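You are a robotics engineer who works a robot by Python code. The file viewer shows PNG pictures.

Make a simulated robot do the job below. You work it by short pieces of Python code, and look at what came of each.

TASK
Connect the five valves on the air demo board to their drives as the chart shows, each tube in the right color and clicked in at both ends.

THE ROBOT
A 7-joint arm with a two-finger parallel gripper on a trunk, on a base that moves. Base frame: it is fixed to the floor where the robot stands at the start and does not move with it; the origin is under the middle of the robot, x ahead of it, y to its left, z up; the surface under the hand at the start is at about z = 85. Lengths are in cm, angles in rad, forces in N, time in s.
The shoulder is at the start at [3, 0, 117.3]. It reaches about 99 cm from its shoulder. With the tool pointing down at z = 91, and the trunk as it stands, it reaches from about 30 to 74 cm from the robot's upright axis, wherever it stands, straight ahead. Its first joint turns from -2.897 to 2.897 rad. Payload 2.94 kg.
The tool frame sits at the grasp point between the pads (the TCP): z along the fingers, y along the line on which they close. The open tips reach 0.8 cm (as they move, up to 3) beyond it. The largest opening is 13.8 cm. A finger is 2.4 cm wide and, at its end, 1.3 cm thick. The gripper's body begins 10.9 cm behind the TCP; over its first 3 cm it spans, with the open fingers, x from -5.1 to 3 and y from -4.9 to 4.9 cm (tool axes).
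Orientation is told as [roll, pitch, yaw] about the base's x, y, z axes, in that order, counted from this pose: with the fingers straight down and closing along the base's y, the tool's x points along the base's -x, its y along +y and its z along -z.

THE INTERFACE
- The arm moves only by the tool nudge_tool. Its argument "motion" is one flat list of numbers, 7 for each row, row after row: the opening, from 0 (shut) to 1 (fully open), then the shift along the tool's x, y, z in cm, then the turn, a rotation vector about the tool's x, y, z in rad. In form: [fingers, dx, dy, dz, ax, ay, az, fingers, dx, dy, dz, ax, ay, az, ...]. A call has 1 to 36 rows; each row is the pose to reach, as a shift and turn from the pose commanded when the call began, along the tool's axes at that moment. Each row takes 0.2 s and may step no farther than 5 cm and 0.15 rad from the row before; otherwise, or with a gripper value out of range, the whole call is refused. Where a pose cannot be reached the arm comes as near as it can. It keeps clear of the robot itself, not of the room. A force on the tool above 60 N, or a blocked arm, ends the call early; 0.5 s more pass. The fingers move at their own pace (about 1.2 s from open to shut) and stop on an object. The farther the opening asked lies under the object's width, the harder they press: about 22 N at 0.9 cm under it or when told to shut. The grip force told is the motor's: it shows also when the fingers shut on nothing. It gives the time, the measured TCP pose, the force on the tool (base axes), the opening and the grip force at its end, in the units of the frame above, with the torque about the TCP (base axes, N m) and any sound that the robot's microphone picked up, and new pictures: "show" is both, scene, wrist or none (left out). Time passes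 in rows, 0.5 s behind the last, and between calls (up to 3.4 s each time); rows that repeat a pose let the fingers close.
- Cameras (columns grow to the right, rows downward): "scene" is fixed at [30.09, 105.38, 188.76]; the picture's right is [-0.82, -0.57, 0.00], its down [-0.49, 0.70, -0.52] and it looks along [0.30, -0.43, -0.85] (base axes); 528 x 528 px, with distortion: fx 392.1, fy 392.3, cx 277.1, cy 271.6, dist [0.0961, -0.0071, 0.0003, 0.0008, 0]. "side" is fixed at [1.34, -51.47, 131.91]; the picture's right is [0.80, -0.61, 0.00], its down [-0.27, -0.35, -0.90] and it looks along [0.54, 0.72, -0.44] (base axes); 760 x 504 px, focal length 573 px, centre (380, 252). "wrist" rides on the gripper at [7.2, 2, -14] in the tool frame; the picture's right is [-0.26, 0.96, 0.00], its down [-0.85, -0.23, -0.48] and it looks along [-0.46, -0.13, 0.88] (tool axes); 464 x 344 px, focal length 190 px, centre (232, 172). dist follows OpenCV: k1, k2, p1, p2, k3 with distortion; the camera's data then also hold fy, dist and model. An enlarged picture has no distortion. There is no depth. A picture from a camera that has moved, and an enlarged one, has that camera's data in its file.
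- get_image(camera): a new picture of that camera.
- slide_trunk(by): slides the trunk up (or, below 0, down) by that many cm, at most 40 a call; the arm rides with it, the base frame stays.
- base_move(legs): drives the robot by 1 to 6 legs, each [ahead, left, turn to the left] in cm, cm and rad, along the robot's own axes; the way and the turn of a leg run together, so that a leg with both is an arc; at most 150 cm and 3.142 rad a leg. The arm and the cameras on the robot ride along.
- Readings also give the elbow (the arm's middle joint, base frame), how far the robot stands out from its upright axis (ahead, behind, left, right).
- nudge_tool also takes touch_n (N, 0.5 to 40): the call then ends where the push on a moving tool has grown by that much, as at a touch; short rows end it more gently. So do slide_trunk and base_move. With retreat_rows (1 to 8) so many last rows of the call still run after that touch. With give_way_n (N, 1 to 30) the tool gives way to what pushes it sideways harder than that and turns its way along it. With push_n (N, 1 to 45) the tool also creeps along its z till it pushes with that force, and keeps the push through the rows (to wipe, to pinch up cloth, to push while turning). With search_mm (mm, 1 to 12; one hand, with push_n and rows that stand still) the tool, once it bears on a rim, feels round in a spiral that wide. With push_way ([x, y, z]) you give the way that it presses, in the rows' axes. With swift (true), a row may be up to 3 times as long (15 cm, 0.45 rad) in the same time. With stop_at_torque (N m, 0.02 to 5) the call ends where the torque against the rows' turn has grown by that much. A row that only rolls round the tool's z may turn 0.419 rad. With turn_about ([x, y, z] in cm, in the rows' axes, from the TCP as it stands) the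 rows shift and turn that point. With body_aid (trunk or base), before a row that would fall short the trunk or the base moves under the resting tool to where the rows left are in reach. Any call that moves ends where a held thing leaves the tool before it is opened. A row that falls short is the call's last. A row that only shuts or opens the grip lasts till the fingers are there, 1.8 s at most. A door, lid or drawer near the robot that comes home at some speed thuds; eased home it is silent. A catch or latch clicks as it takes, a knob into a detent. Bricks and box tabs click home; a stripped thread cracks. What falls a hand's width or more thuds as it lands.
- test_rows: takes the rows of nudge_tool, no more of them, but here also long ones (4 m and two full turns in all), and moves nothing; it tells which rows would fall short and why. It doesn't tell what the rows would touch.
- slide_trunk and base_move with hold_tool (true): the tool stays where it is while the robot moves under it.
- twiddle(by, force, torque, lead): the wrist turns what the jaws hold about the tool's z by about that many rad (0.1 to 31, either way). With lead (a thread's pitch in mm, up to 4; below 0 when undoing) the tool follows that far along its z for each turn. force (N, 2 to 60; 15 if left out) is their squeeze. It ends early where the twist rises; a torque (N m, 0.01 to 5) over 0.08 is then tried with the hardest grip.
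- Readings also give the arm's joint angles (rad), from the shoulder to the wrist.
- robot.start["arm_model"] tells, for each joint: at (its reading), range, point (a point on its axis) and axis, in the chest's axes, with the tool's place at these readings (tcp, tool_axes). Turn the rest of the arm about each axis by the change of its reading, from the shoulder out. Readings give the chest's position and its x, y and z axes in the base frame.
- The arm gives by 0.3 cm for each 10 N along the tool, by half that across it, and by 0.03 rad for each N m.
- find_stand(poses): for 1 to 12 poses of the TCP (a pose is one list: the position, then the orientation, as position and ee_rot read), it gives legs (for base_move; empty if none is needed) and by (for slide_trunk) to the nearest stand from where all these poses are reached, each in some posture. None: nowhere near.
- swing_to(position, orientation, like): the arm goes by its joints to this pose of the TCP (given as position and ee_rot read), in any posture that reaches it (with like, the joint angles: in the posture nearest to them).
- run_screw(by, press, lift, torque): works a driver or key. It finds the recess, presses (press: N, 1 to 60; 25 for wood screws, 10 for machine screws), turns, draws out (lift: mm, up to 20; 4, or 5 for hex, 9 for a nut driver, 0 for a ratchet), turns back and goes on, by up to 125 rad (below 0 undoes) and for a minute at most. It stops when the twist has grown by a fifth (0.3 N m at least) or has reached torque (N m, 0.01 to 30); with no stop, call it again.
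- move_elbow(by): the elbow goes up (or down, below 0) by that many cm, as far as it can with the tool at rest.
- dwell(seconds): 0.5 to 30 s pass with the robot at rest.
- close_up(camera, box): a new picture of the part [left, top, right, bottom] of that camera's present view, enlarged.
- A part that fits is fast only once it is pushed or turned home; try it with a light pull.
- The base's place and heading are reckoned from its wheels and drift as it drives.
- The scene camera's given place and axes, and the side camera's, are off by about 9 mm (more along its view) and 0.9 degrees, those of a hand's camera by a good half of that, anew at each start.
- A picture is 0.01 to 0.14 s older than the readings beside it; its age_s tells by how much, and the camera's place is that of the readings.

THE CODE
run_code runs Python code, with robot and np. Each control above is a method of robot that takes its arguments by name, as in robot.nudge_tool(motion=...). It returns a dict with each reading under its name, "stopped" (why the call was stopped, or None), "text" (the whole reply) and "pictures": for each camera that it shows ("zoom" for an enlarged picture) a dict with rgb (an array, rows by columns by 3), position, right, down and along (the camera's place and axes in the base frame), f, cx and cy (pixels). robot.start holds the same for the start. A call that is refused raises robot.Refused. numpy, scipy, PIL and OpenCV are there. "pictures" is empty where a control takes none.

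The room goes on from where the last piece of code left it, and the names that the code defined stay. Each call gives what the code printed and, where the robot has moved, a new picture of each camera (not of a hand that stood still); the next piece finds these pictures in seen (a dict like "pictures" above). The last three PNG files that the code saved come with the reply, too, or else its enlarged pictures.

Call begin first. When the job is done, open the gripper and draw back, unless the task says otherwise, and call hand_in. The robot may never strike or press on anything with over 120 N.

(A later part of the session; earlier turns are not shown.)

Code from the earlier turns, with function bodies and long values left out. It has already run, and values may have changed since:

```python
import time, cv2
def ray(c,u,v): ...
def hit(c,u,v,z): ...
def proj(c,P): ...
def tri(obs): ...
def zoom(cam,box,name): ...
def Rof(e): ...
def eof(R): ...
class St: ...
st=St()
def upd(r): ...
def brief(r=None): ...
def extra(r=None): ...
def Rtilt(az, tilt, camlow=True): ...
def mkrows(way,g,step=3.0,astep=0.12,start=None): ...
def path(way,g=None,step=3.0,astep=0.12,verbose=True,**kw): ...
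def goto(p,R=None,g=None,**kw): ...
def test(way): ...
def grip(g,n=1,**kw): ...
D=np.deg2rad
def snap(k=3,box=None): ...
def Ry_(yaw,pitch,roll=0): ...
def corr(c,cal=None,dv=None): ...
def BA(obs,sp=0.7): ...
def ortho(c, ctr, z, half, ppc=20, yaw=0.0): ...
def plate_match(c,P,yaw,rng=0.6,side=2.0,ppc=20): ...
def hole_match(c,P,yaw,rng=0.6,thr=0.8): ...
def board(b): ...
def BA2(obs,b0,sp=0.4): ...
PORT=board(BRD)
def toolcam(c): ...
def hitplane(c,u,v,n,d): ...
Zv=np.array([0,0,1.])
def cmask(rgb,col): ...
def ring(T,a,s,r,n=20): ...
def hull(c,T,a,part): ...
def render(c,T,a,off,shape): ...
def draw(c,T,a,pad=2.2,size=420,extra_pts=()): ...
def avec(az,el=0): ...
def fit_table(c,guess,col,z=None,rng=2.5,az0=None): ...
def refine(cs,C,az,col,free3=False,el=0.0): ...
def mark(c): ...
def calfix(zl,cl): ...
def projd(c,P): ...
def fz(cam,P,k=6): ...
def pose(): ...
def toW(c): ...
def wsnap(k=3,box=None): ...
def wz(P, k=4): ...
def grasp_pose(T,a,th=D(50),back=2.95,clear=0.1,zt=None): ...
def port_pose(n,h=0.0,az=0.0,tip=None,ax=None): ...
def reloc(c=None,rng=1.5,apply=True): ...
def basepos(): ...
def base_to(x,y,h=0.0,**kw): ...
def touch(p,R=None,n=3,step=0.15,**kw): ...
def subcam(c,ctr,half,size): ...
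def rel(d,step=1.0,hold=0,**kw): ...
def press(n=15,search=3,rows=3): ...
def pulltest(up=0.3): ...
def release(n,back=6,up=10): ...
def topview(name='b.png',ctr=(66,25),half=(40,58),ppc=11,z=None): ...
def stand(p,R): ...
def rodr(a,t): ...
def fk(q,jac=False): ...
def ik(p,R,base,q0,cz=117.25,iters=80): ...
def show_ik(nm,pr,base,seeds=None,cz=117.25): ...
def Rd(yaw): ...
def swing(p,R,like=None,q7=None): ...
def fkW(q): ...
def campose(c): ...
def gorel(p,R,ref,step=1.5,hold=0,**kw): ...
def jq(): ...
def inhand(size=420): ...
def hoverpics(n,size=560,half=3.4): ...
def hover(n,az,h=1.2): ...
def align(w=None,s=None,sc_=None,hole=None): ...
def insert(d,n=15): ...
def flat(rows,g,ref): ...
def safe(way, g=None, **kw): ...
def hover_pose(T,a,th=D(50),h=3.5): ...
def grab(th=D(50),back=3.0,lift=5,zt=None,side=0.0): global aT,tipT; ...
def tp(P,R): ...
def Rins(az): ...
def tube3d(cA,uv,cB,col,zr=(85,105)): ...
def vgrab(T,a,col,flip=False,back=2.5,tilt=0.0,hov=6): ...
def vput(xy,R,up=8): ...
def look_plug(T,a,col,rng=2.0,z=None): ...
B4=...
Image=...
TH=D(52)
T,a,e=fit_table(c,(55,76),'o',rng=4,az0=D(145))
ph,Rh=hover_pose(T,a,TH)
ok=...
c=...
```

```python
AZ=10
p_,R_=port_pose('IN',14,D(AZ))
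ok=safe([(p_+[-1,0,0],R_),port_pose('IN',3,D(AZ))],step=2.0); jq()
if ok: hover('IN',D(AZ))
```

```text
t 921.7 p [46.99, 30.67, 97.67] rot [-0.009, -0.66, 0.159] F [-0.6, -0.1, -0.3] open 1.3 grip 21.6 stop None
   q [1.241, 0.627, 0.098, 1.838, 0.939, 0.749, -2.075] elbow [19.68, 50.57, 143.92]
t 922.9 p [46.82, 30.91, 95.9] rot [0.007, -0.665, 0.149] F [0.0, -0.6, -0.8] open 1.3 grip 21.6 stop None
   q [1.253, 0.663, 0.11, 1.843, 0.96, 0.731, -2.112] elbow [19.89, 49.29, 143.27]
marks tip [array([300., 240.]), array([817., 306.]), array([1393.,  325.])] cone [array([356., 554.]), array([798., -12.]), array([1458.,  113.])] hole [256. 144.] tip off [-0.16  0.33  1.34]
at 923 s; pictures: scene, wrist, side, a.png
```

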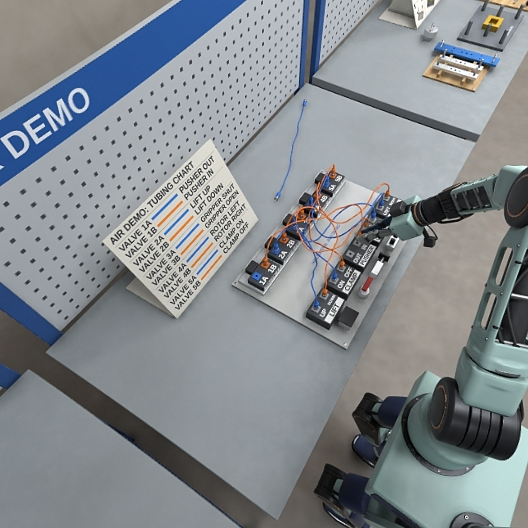

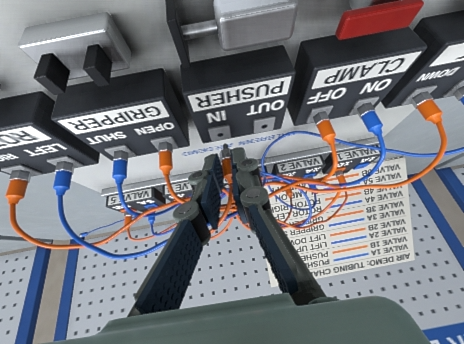

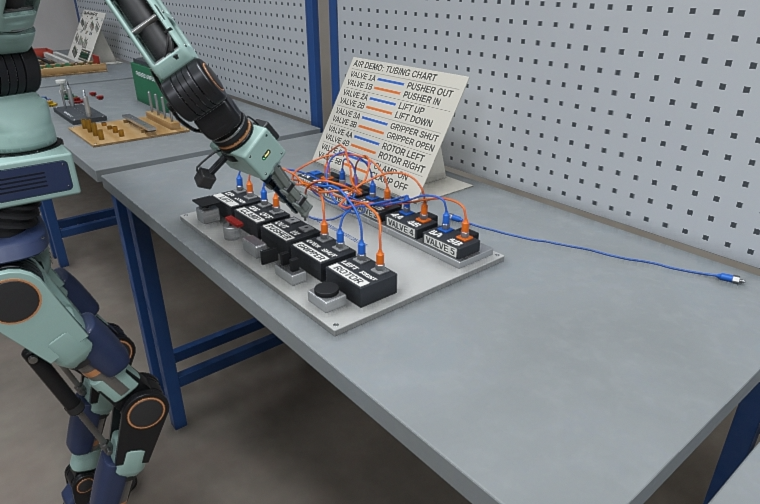

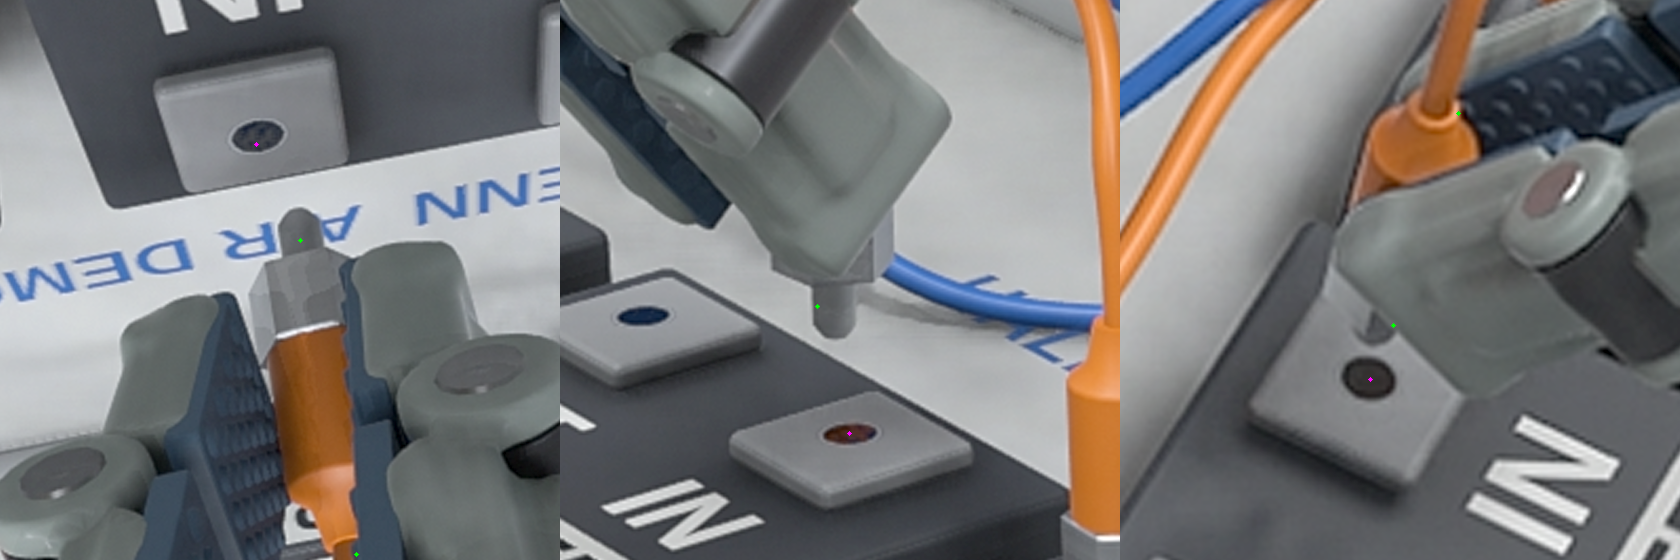

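```python
d=align((301,229),(835,318),(1377,326),(258,135)); print(d)
if insert(d): release('IN',back=5,up=8)
```

```text
cam shift [ 0.06 -0.05  0.09] tip centre - port [0.05 0.3  1.41] vs prior [ 0.15  0.02 -0.26]
[-0.05 -0.3  -0.86]
t 928.0 p [46.72, 30.66, 93.63] rot [0.011, -0.711, 0.148] F [-1.1, 1.0, 1.8] open 1.3 grip 22.6 stop stopped in row 3: it sank and bears again, or is held from two sides; the commanded pose is now the measured one
   > mean force: [-1.06, 0.21, 6.88]
   > joints allow a turn about the tool's z of: [5.411, -2.443]
   > the tool went since the first touch: [-0.08, -0.04, -0.78]
   > heard: snap
   > stops so far: 2
   > stopped in row 3: it sank and bears again, or is held from two sides; the commanded pose is now the measured one
moved [-0.11 -0.1  -1.48]
pull: start [-1.13, 1.45, 1.95] Fz [0.2, -2.0, -4.4] rise 0.02
   > mean force: [-1.49, 2.26, -4.41]
   > joints allow a turn about the tool's z of: [5.411, -2.443]
   > stops so far: 2
t 935.1 p [43.4, 29.93, 106.28] rot [0.007, -0.708, 0.154] F [0.1, -0.1, -0.7] open 2.37 grip 0.0 stop None
at 935 s; pictures: scene, wrist, side
```

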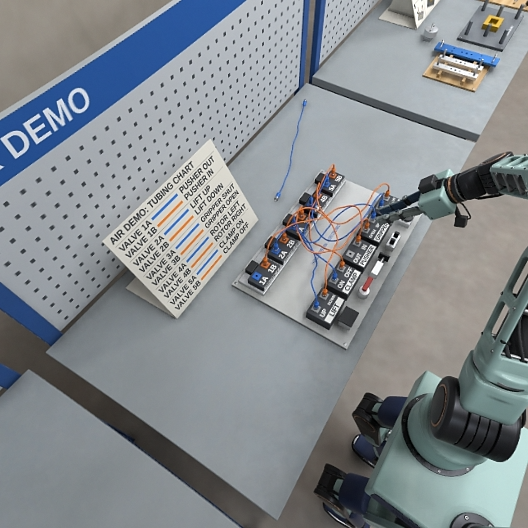

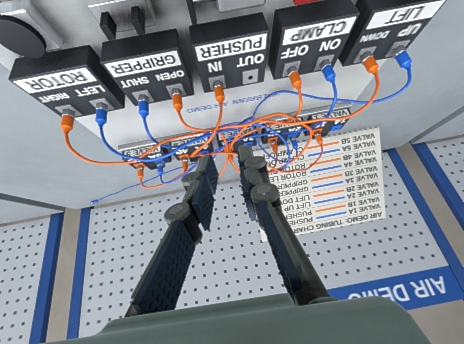

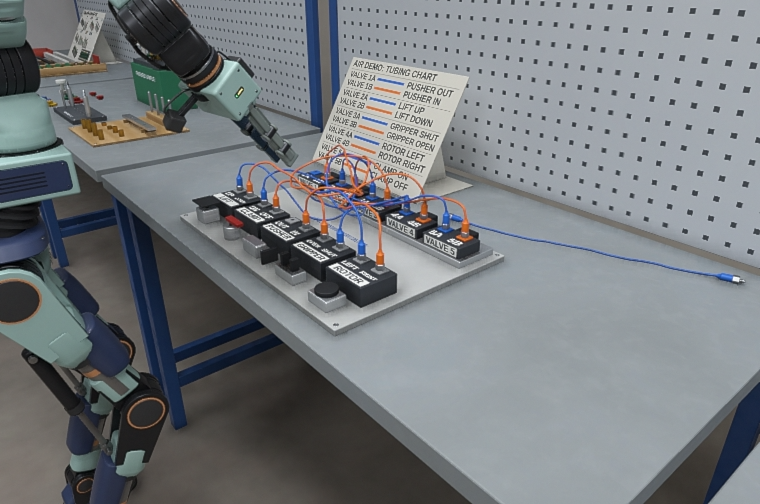

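```python
ok=safe([(np.array([46,31,117.]),Rtilt(D(5),D(30),True)),(np.array([66,36,120.]),Rd(-20))],g=0.18); jq()
print(B4)
c=fz('scene',np.array([81.3,26.4,85.66])); T,a,e=fit_table(c,(81.3,26.4),'b',rng=2.5,az0=D(103)); print(T,np.degrees(np.arctan2(a[1],a[0])),e)
Image.fromarray(draw(c,T,a)).save('a.png')
ph,Rh=hover_pose(T,a,TH)
for b in [(19,10,0),(19,20,0),(19,30,0),(18,40,0)]:
    show_ik('pick',(ph,Rh),b)
    for az in (-80,-100): show_ik('1A %d'%az,port_pose('1A',0,D(az)),b)
```

```text
TEST at [ 66.  36. 120.] : would fall short: row 2 (row 2: the arm is stretched; short by 1.5 cm and 0.052 rad; the last pose is in reach with the trunk moved by 5.0 cm; with body_aid the robot looks for a place from which the rows are in reach)
t 936.2 p [46.36, 29.84, 116.8] rot [0.004, -0.526, 0.053] F [0.4, 0.2, 0.6] open 2.43 grip 0.1 stop None
   q [1.11, 0.326, -0.003, 1.621, 0.567, 1.059, -1.442] elbow [18.77, 59.58, 150.12]
(array([80.7 , 29.12, 85.66]), array([-0.23,  0.97,  0.  ]))
[80.73 29.14 85.66] 103.1022413123215 0.04825260903236947
pick (19, 10, 0) err 0.0 margin 0.72 [0.34 1.31 0.54 0.94 0.34 1.29 1.09] elbow [ 56.1   -0.16 123.73]
1A -80 (19, 10, 0) err 7.6 margin 0.04 [-1.04  1.55 -0.46  0.09  0.02  1.97  2.3 ] elbow [ 41.66  40.28 115.07]
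1A -100 (19, 10, 0) err 9.7 margin 0.00 [-0.95  1.56 -0.44  0.03  0.14  2.01  2.58] elbow [ 44.    38.57 114.48]
pick (19, 20, 0) err 0.0 margin 0.54 [0.45 1.37 0.54 0.8  0.27 1.46 1.04] elbow [ 55.04   5.93 121.54]
1A -80 (19, 20, 0) err 0.0 margin 0.21 [-1.03  1.42 -0.49  0.39 -0.02  1.8   2.23] elbow [ 41.87  50.11 119.78]
1A -100 (19, 20, 0) err 3.1 margin 0.00 [-0.91  1.52 -0.59  0.15  0.22  2.01  2.49] elbow [ 45.61  47.38 116.13]
pick (19, 30, 0) err 0.0 margin 0.20 [0.46 1.58 0.54 0.28 0.21 1.81 1.02] elbow [ 54.96  15.49 113.9 ]
1A -80 (19, 30, 0) err 0.0 margin 0.65 [-1.18  1.12 -0.66  1.16  0.04  1.36  2.12] elbow [ 36.61  60.34 130.44]
1A -100 (19, 30, 0) err 0.0 margin 0.34 [-1.06  1.28 -0.76  0.84  0.26  1.67  2.29] elbow [ 41.41  59.48 125.13]
pick (18, 40, 0) err 5.1 margin 0.04 [0.53 1.63 0.19 0.14 0.46 1.97 0.92] elbow [ 52.14  22.42 111.86]
1A -80 (18, 40, 0) err 0.0 margin 0.89 [-1.14  0.98 -0.66  1.49 -0.06  1.12  2.07] elbow [ 35.97  67.61 135.18]
1A -100 (18, 40, 0) err 0.0 margin 0.60 [-1.07  1.14 -0.81  1.23  0.21  1.41  2.15] elbow [ 39.28  68.48 130.  ]
at 936 s; pictures: scene, wrist, side, a.png
```

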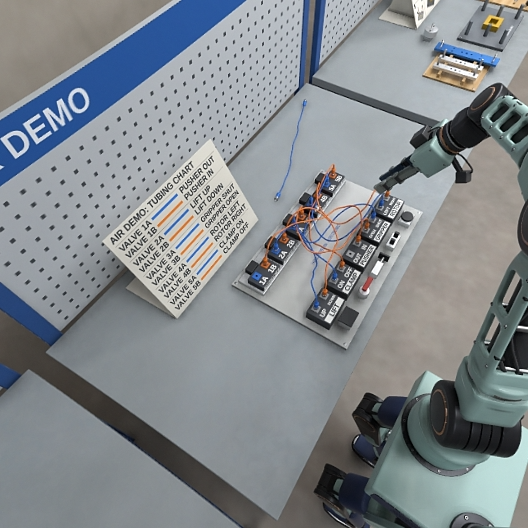

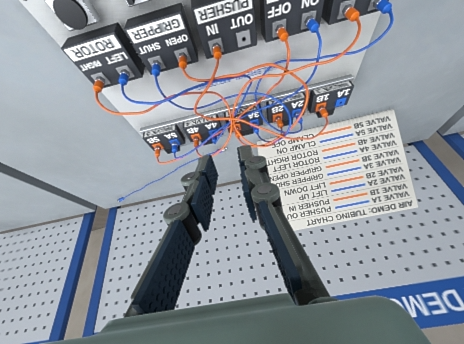

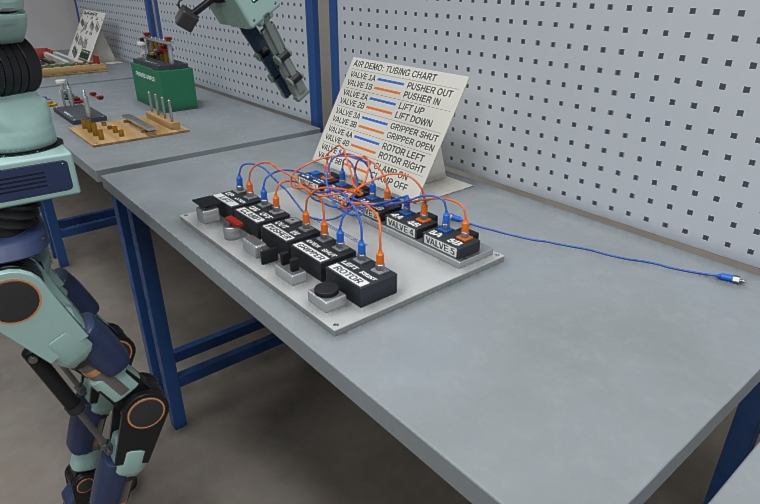

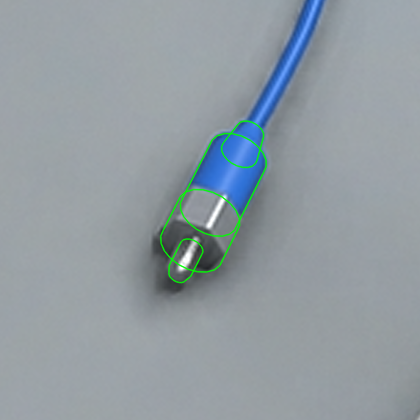

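```python
ok=safe([(np.array([58,38,117.]),Rd(-20))],g=0.18); jq()
if ok:
    base_to(10,50,0,hold_tool=True); jq()
    ok=safe([(np.array([72,30,115.]),Rd(-50))]); jq()
if ok:
    base_to(18.5,17,0,hold_tool=True); brief(); jq()
```

```text
t 937.9 p [58.46, 36.63, 116.96] rot [-0.002, -0.001, -0.372] F [-1.0, -0.4, -1.0] open 2.43 grip 0.1 stop None
   q [0.576, 0.621, -0.126, 1.058, 0.07, 1.466, -0.337] elbow [31.53, 59.26, 144.51]
base [ 9.69 50.18 -0.01] None
   > stops so far: 2
   q [0.225, 0.253, -0.04, 1.614, 0.014, 1.276, 0.072] elbow [25.32, 46.35, 150.81]
t 945.0 p [72.22, 28.36, 114.89] rot [0.004, -0.002, -0.901] F [0.8, 0.0, -1.2] open 2.43 grip 0.0 stop None
   q [0.257, 0.764, -0.136, 0.867, 0.098, 1.511, 0.508] elbow [39.6, 41.28, 140.86]
base [18.54 16.95  0.01] None
   > stops so far: 2
t 952.4 p [71.92, 28.8, 114.93] rot [0.003, -0.002, -0.898] F [0.5, 0.7, -0.4] open 2.43 grip 0.1 stop None
   q [-0.297, 0.408, -0.052, 1.447, 0.021, 1.281, 1.117] elbow [38.2, 21.1, 148.33]
at 952 s; pictures: scene, wrist, side
```

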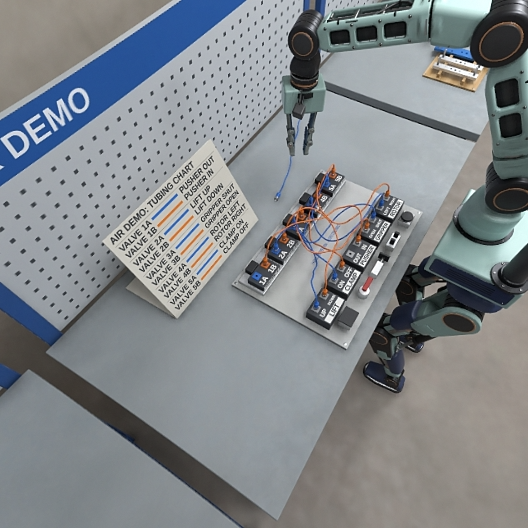

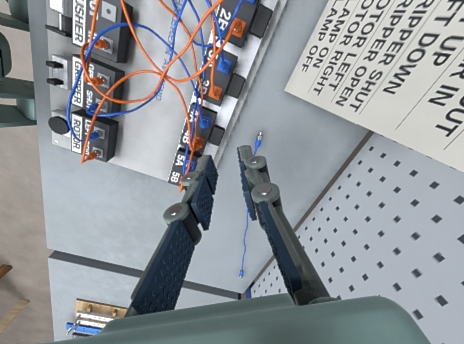

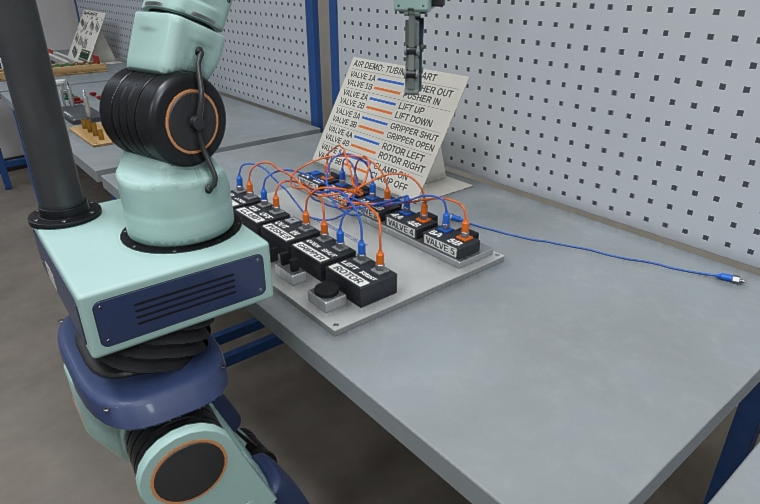

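```python
ok=safe([(np.array([80,24,108.]),Rd(-77)),(ph+9*Zv,Rh),(ph+1*Zv,Rh)],g=0.18); jq()
if ok:
    T0=T.copy(); look_plug(T,a,'b',rng=3.0); print('offset',st.T-T0)
```

```text
t 957.0 p [82.64, 21.93, 91.91] rot [0.002, 0.904, -1.369] F [0.4, -0.5, 0.5] open 2.43 grip 0.0 stop None
   q [0.278, 1.297, 0.162, 0.813, 0.648, 1.499, 0.944] elbow [55.47, 6.75, 123.79]
plug [80.4  29.15 85.66] az 103.0 fit 0.0137
offset [-0.33  0.01  0.  ]
at 957 s; pictures: scene, wrist, side, a.png
```

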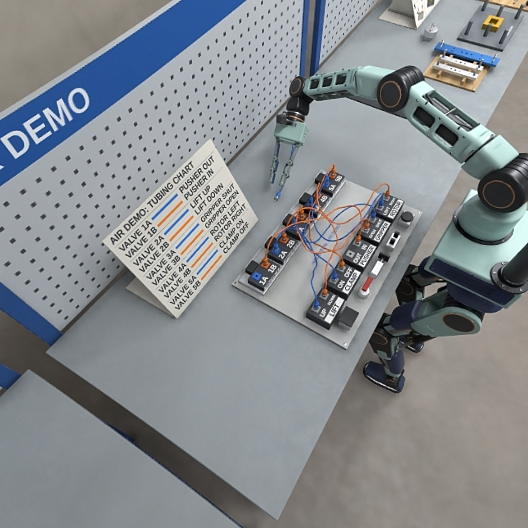

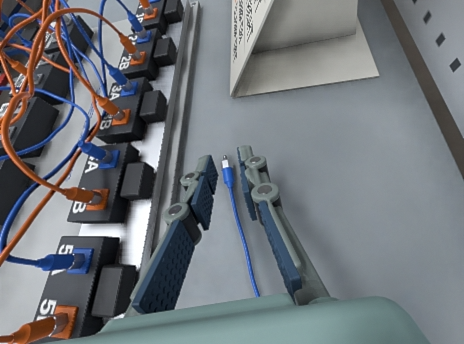

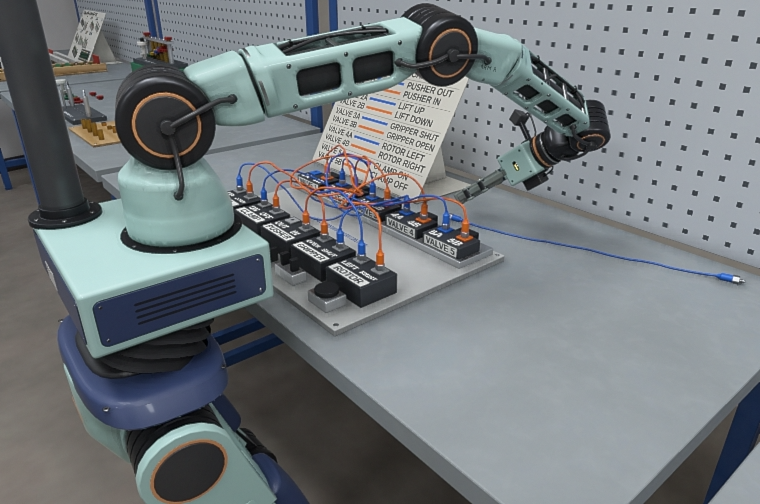

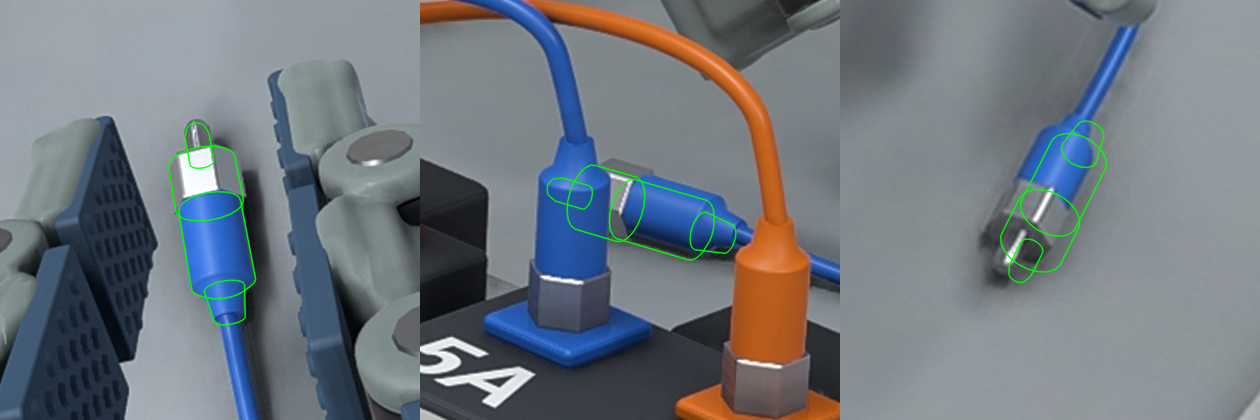

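```python
print(grab(TH))
```

```text
second look [80.29 29.18 85.66] fit 0.0201 to go [ 0.05  0.07 -1.24]
touch corner z 85.27
opening 1.32 F [-0.13, 0.22, 0.04]
t 963.7 p [81.44, 22.85, 92.78] rot [-0.003, 0.907, -1.367] F [0.6, -0.1, 0.0] open 1.32 grip 22.2 stop None
True
at 964 s; pictures: scene, wrist, side, a.png
```

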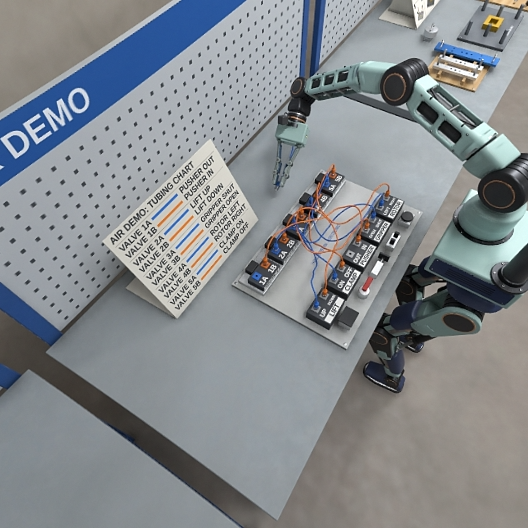

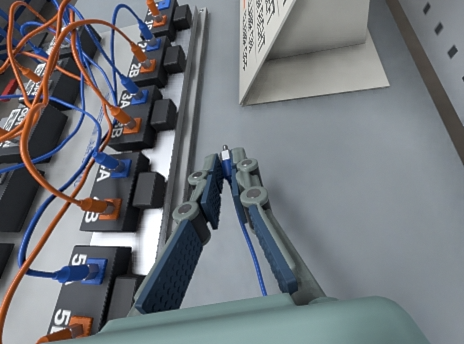

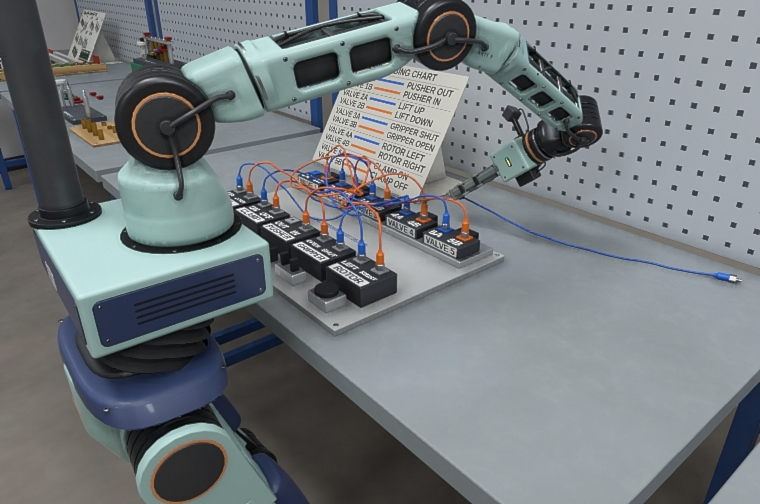

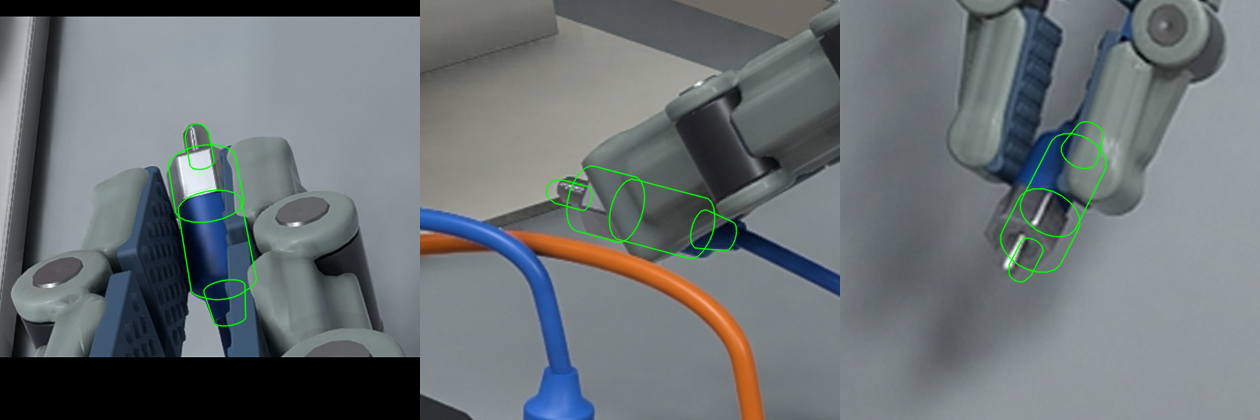

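```python
ok=safe([tp((78.5,32,100),Rh),tp((76.5,43,105),Rtilt(D(100),D(20),False))],step=2.0); jq()
if ok:
    base_to(16,50,0,hold_tool=True); brief(); jq()
```

```text
t 967.3 p [77.41, 38.59, 108.86] rot [0.005, 0.35, -1.426] F [0.3, -0.7, -0.2] open 1.32 grip 21.6 stop None
   q [-0.227, 0.658, 0.021, 1.269, 0.361, 1.204, 1.518] elbow [45.24, 22.0, 143.63]
base [16.12 49.76 -0.01] None
   > stops so far: 2
t 974.5 p [77.2, 37.33, 108.98] rot [0.008, 0.351, -1.435] F [-0.7, 0.0, -0.4] open 1.32 grip 22.3 stop None
   q [0.274, 0.777, -0.066, 1.063, 0.358, 1.48, 1.007] elbow [46.13, 40.56, 139.9]
at 975 s; pictures: scene, wrist, side
```

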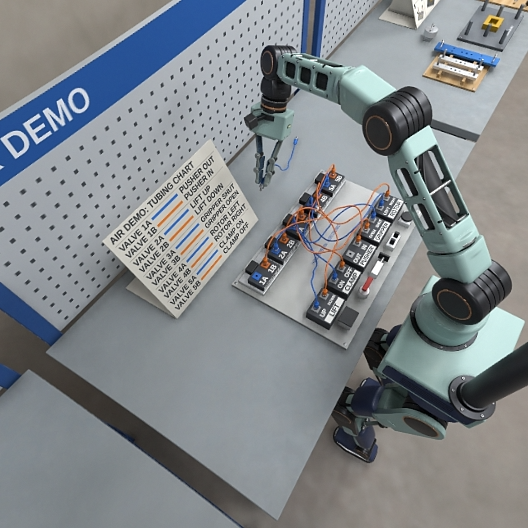

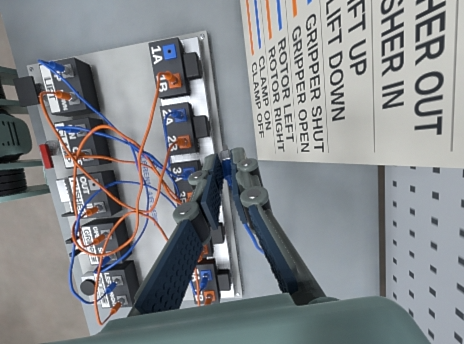

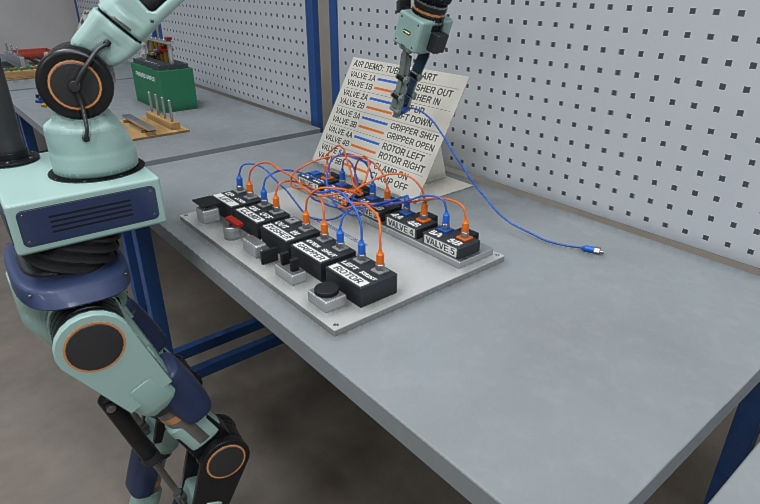

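```python
AZ=-80
show_ik('1A',port_pose('1A',0,D(AZ)),basepos())
ok=safe([tp((75,54,103),Rd(-82)),tp((70.5,60.5,101),Rins(AZ)),port_pose('1A',7,D(AZ)),port_pose('1A',3,D(AZ))],step=1.5); jq()
if ok: hover('1A',D(AZ))
```

```text
1A (np.float64(16.11529886219279), np.float64(49.762820835224765), np.float64(-0.014234558380910391)) err 0.0 margin 0.89 [-1.02  0.88 -0.64  1.68 -0.18  0.94  2.03] elbow [ 36.65  73.56 138.04]
t 982.1 p [67.72, 59.3, 97.63] rot [0.007, -0.661, -1.425] F [-0.2, 1.3, -0.6] open 1.32 grip 22.0 stop None
   q [-0.831, 0.742, -0.36, 1.674, -0.443, 1.044, 2.194] elbow [39.37, 67.34, 141.47]
t 982.8 p [67.82, 59.17, 95.7] rot [0.005, -0.663, -1.427] F [0.6, 0.0, 0.3] open 1.32 grip 21.6 stop None
   q [-0.826, 0.775, -0.361, 1.679, -0.442, 1.007, 2.21] elbow [39.88, 67.86, 140.42]
marks tip [array([291., 239.]), array([861., 326.]), array([1390.,  292.])] cone [array([346., 548.]), array([843.,  -9.]), array([1378.,  112.])] hole [256. 144.] tip off [ 0.22 -0.07  1.16]
at 983 s; pictures: scene, wrist, side, a.png
```

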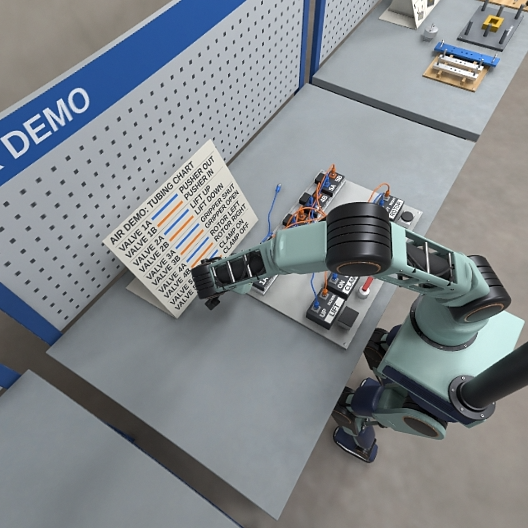

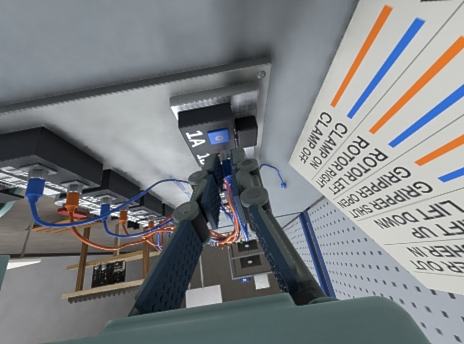

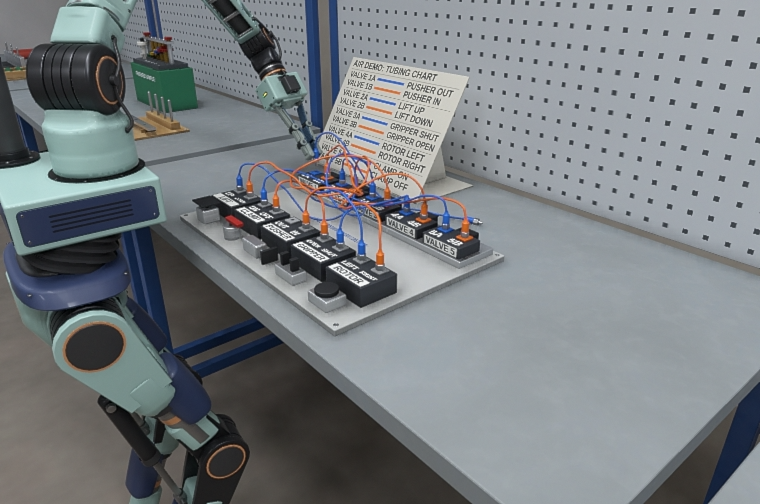

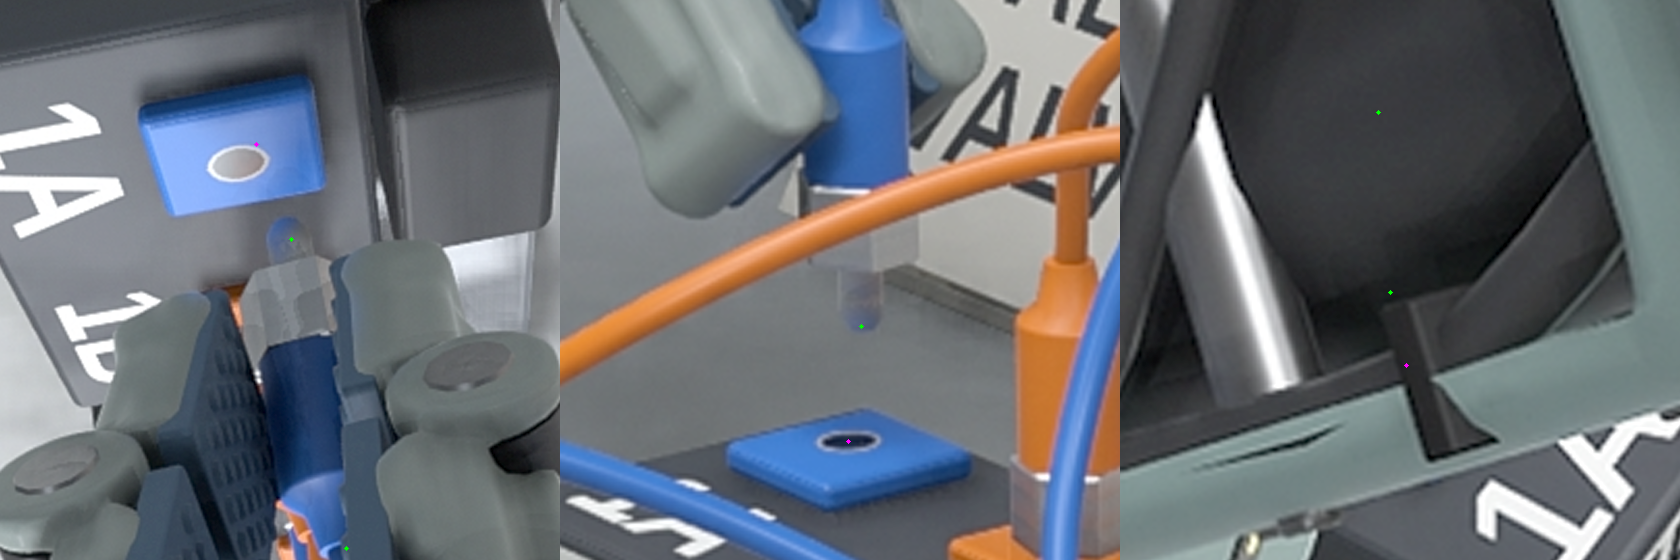

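```python
d=align((288,238),(861,311),None,(238,163)); print(d)
if insert(d): release('1A',back=5,up=8)
```

```text
cam shift [ 0.26  0.11 -0.16] tip centre - port [0.45 0.32 1.43] vs prior [-0.03  0.28  0.18]
[-0.45 -0.32 -0.88]
t 988.6 p [67.26, 58.86, 93.48] rot [-0.003, -0.741, -1.415] F [-1.4, -1.3, -0.4] open 1.32 grip 21.8 stop stopped in row 3: it sank and bears again, or is held from two sides; the commanded pose is now the measured one
   > mean force: [0.07, 0.88, 7.61]
   > joints allow a turn about the tool's z of: [1.92, -5.76]
   > the tool went since the first touch: [0.03, 0.07, -0.86]
   > heard: snap
   > stops so far: 2
   > stopped in row 3: it sank and bears again, or is held from two sides; the commanded pose is now the measured one
moved [-0.01  0.05 -1.57]
pull: start [-1.61, -1.41, -0.63] Fz [-2.6, -4.3] rise 0.00
   > mean force: [-2.06, -1.48, -4.26]
   > joints allow a turn about the tool's z of: [1.92, -5.76]
   > stops so far: 2
t 994.5 p [67.08, 62.12, 105.75] rot [-0.003, -0.736, -1.413] F [-0.3, 0.6, 0.3] open 2.37 grip 0.0 stop None
at 994 s; pictures: scene, wrist, side
```

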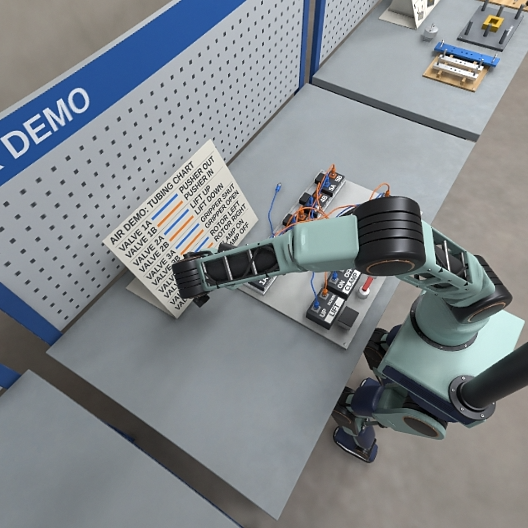

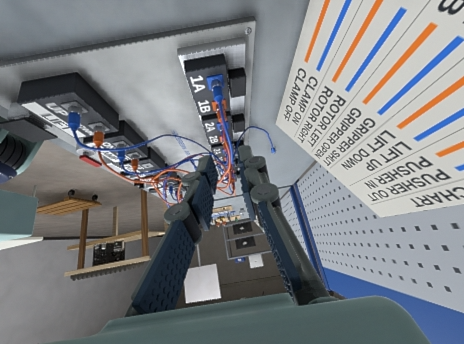

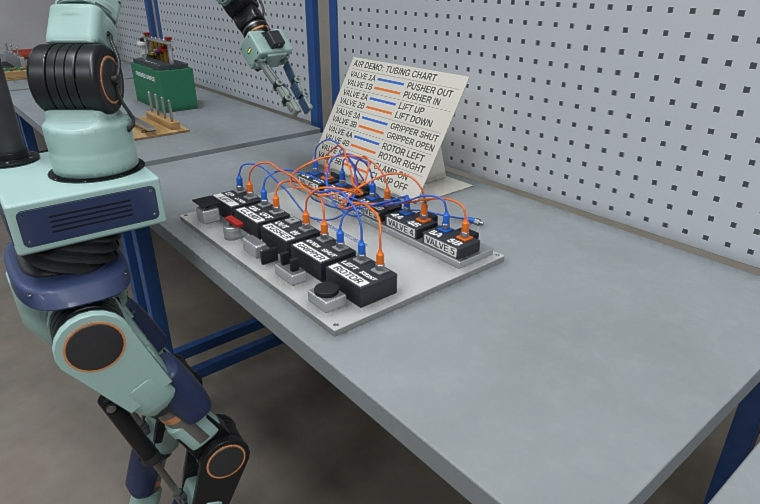

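```python
ok=safe([(np.array([67,61,117.]),Rtilt(D(-70),D(20),True)),(np.array([70,52,119.]),Rd(0))],g=0.18); jq()
c=fz('scene',np.array([82,25,85.66])); T,a,e=fit_table(c,(82,25),'b',rng=4,az0=D(-75)); print(T,np.degrees(np.arctan2(a[1],a[0])),e)
Image.fromarray(np.hstack([draw(c,T,a),draw(fz('side',T-2*a),T,a)])).save('a.png')
topview(ctr=(76,40),half=(26,30),ppc=15)
ph,Rh=hover_pose(T,a,TH); print(ph)
for b in [(16,50,0),(18,35,0),(18,20,0),(18,5,0),(14,-3,0)]: show_ik('pick',(ph,Rh),b)
```

```text
t 998.4 p [70.71, 50.11, 119.02] rot [0.0, -0.003, -0.023] F [0.1, 0.1, -0.3] open 2.49 grip 0.0 stop None
   q [-0.188, 0.368, -0.183, 1.398, 0.068, 1.379, -0.012] elbow [35.74, 50.99, 149.51]
[83.97 21.   85.66] -73.65386966387052 0.027288072417380932
[81.97 26.06 91.12]
pick (16, 50, 0) err 0.0 margin 1.01 [-0.13  1.05 -0.29  1.44 -1.09  0.71 -0.96] elbow [ 51.67  53.36 132.4 ]
pick (18, 35, 0) err 0.0 margin 1.04 [-0.35  1.02 -0.2   1.49 -1.01  0.91 -0.86] elbow [ 51.71  45.32 133.32]
pick (18, 20, 0) err 0.0 margin 0.88 [-0.73  1.18 -0.49  1.24 -0.51  1.04 -1.06] elbow [ 47.73  41.73 128.28]
pick (18, 5, 0) err 0.0 margin 0.54 [-0.79  1.42 -0.47  0.64 -0.38  1.47 -1.12] elbow [ 47.48  29.53 119.47]
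pick (14, -3, 0) err 6.3 margin 0.08 [-0.73  1.64 -0.39  0.12 -0.39  1.74 -1.18] elbow [ 44.49  19.82 111.61]
at 998 s; pictures: scene, wrist, side, a.png, b.png
```

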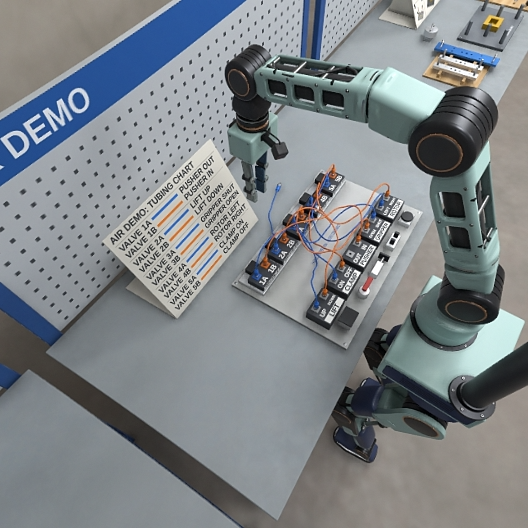

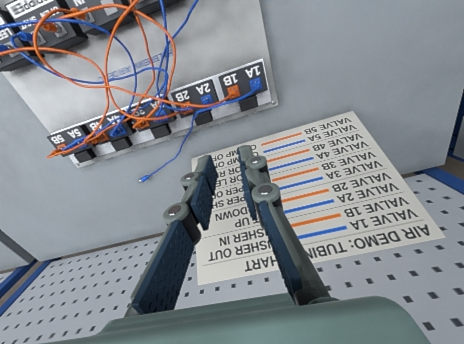

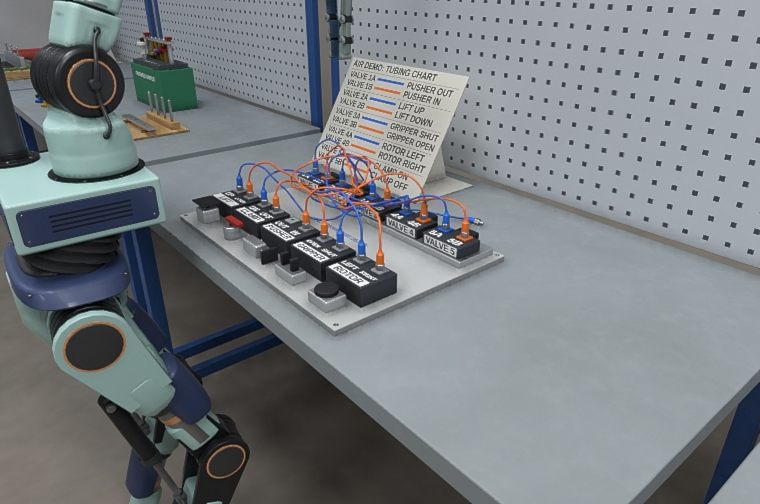

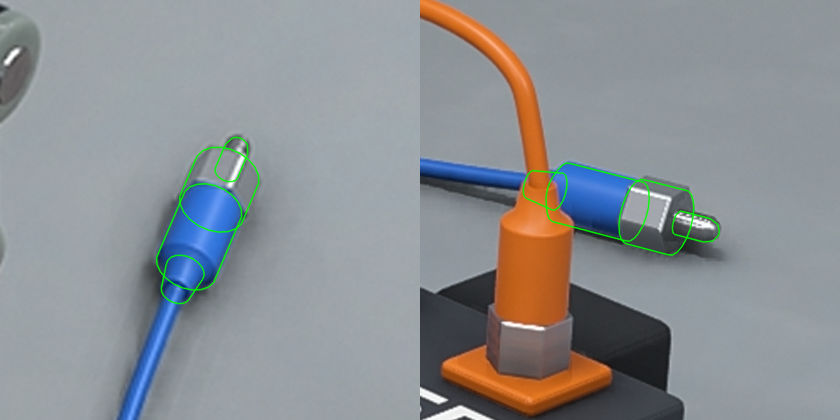

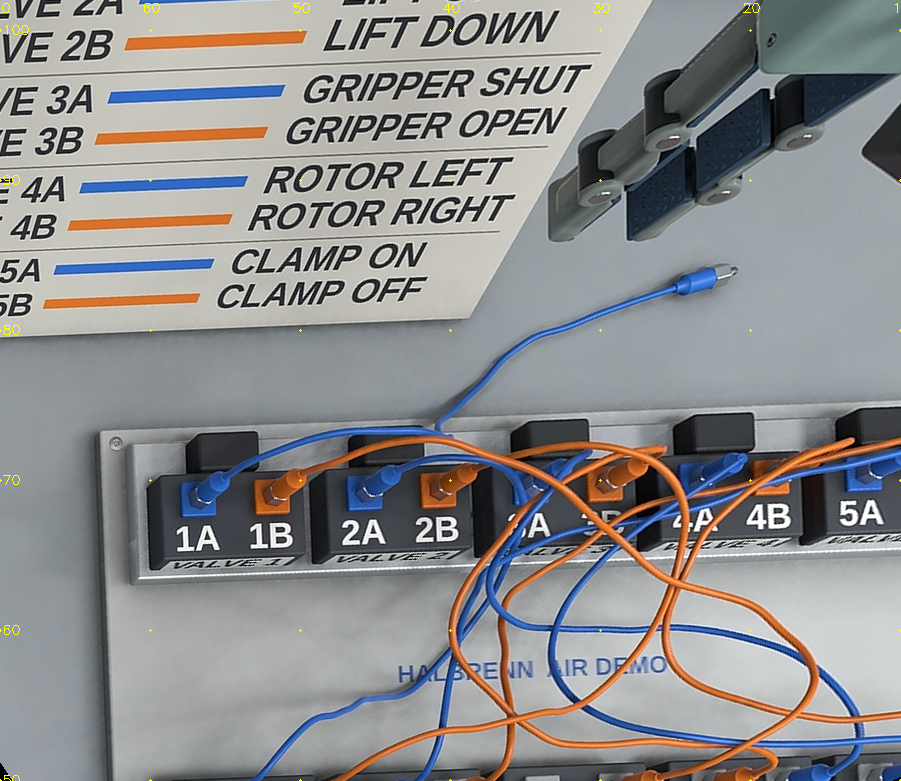

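```python
ok=safe([(np.array([76,36,117.]),Rd(60)),(np.array([81,25,106.]),Rd(106))],g=0.19); jq()
if ok:
    ok=vgrab(T,a,'b',flip=True); print(ok)
if ok:
    rel([0,0,0.8],step=0.8)
    vput((82.9,19.0),Rd(104),up=9)
    c=fz('scene',np.array([83,19.5,85.66])); T,a,e=fit_table(c,(83,19.5),'b',rng=4,az0=D(-75)); print(T,np.degrees(np.arctan2(a[1],a[0])),e)
    Image.fromarray(np.hstack([draw(c,T,a),draw(fz('side',T-2*a),T,a)])).save('b.png')
```

```text
t 1002.6 p [81.18, 22.99, 106.11] rot [-0.007, 0.002, 1.824] F [-0.3, 0.6, -1.1] open 2.59 grip 0.0 stop None
   q [0.403, 0.963, 0.103, 0.75, -0.082, 1.424, -2.199] elbow [48.04, 36.33, 134.99]
t 1004.2 p [82.97, 20.18, 91.04] rot [0.002, 0.0, 1.829] F [-0.4, -0.5, -1.0] open 2.59 grip 0.1 stop None
plug [83.49 20.47 85.66] az -74.1 fit 0.0266
tip z 85.33 True
t 1008.2 p [82.85, 20.84, 88.02] rot [0.0, 0.002, 1.829] F [0.3, -0.5, -1.5] open 1.47 grip 21.9 stop None
True
t 1009.9 p [83.01, 16.91, 88.85] rot [-0.001, 0.0, 1.79] F [0.0, 0.1, -0.3] open 1.47 grip 21.7 stop None
t 1013.8 p [82.97, 17.21, 96.78] rot [-0.003, 0.002, 1.79] F [1.1, 1.2, -0.4] open 2.64 grip 0.0 stop None
[84.43 17.28 85.66] -73.72623087514377 0.03179466926238015
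at 1014 s; pictures: scene, wrist, side, a.png, b.png
```

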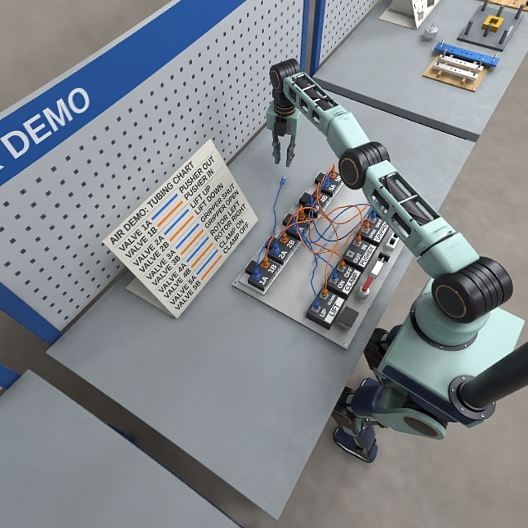

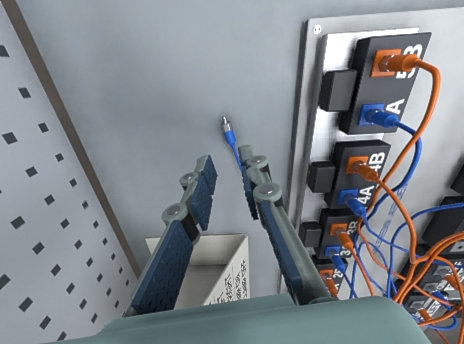

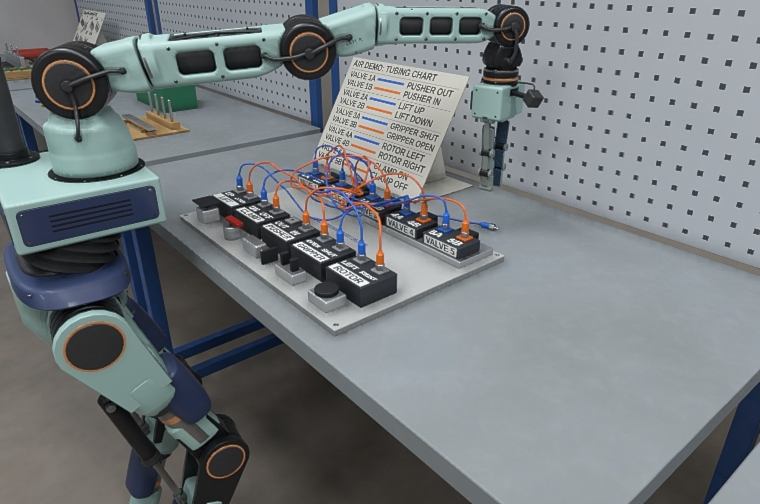

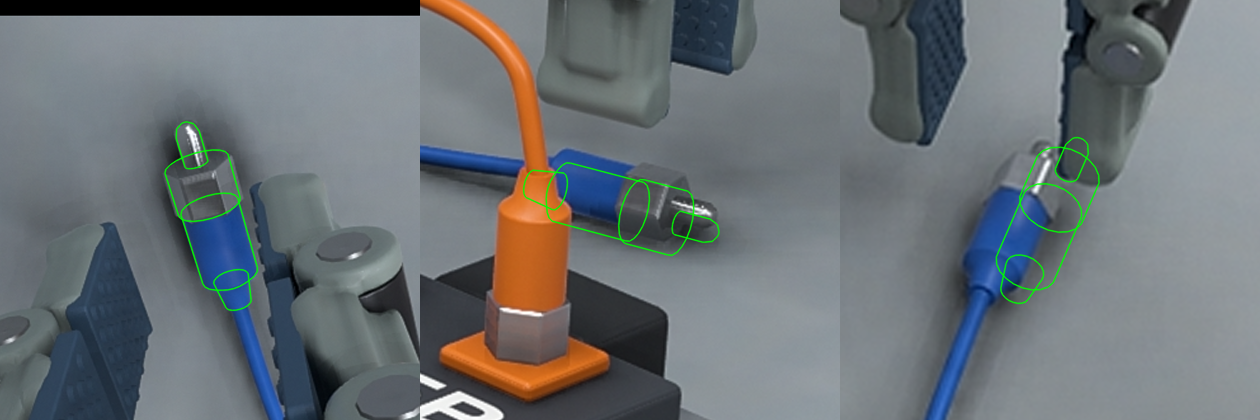

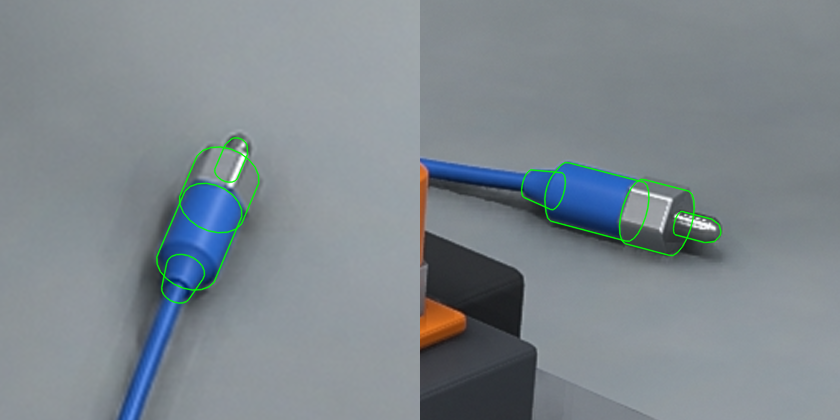

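```python
st.Wt=st.Wt+np.array([0.35,0.45,0])
ph,Rh=hover_pose(T,a,TH); print(ph)
ok=safe([(np.array([83,20,104.]),Rtilt(D(-74),D(15),False)),(ph+11*Zv,Rh)],g=0.18); jq()
if ok:
    ok=safe([(ph,Rh)],g=0.18,step=1.0,touch_n=5); jq()
    look_plug(T,a,'b')
    Image.fromarray(np.hstack([cv2.resize(fz('scene',np.array([82,34,96.]),3.5)['rgb'],(700,700)),cv2.resize(fz('side',np.array([82,34,96.]),3.5)['rgb'],(1055,700))])).save('b.png')
```

```text
[82.43 22.34 91.12]
t 1016.8 p [82.13, 19.89, 102.06] rot [0.002, 0.906, 1.83] F [0.1, -0.8, -0.2] open 2.49 grip 0.0 stop None
   q [-0.232, 0.895, -0.539, 1.452, -0.749, 0.648, -1.36] elbow [49.5, 53.29, 137.39]
t 1021.6 p [82.23, 20.06, 90.91] rot [0.004, 0.906, 1.83] F [-0.3, 0.6, 0.8] open 2.49 grip 0.1 stop None
   q [-0.246, 1.124, -0.564, 1.417, -0.771, 0.538, -1.175] elbow [52.97, 54.53, 130.02]
plug [84.24 17.11 85.66] az -74.8 fit 0.0172
at 1022 s; pictures: scene, wrist, side, a.png, b.png
```

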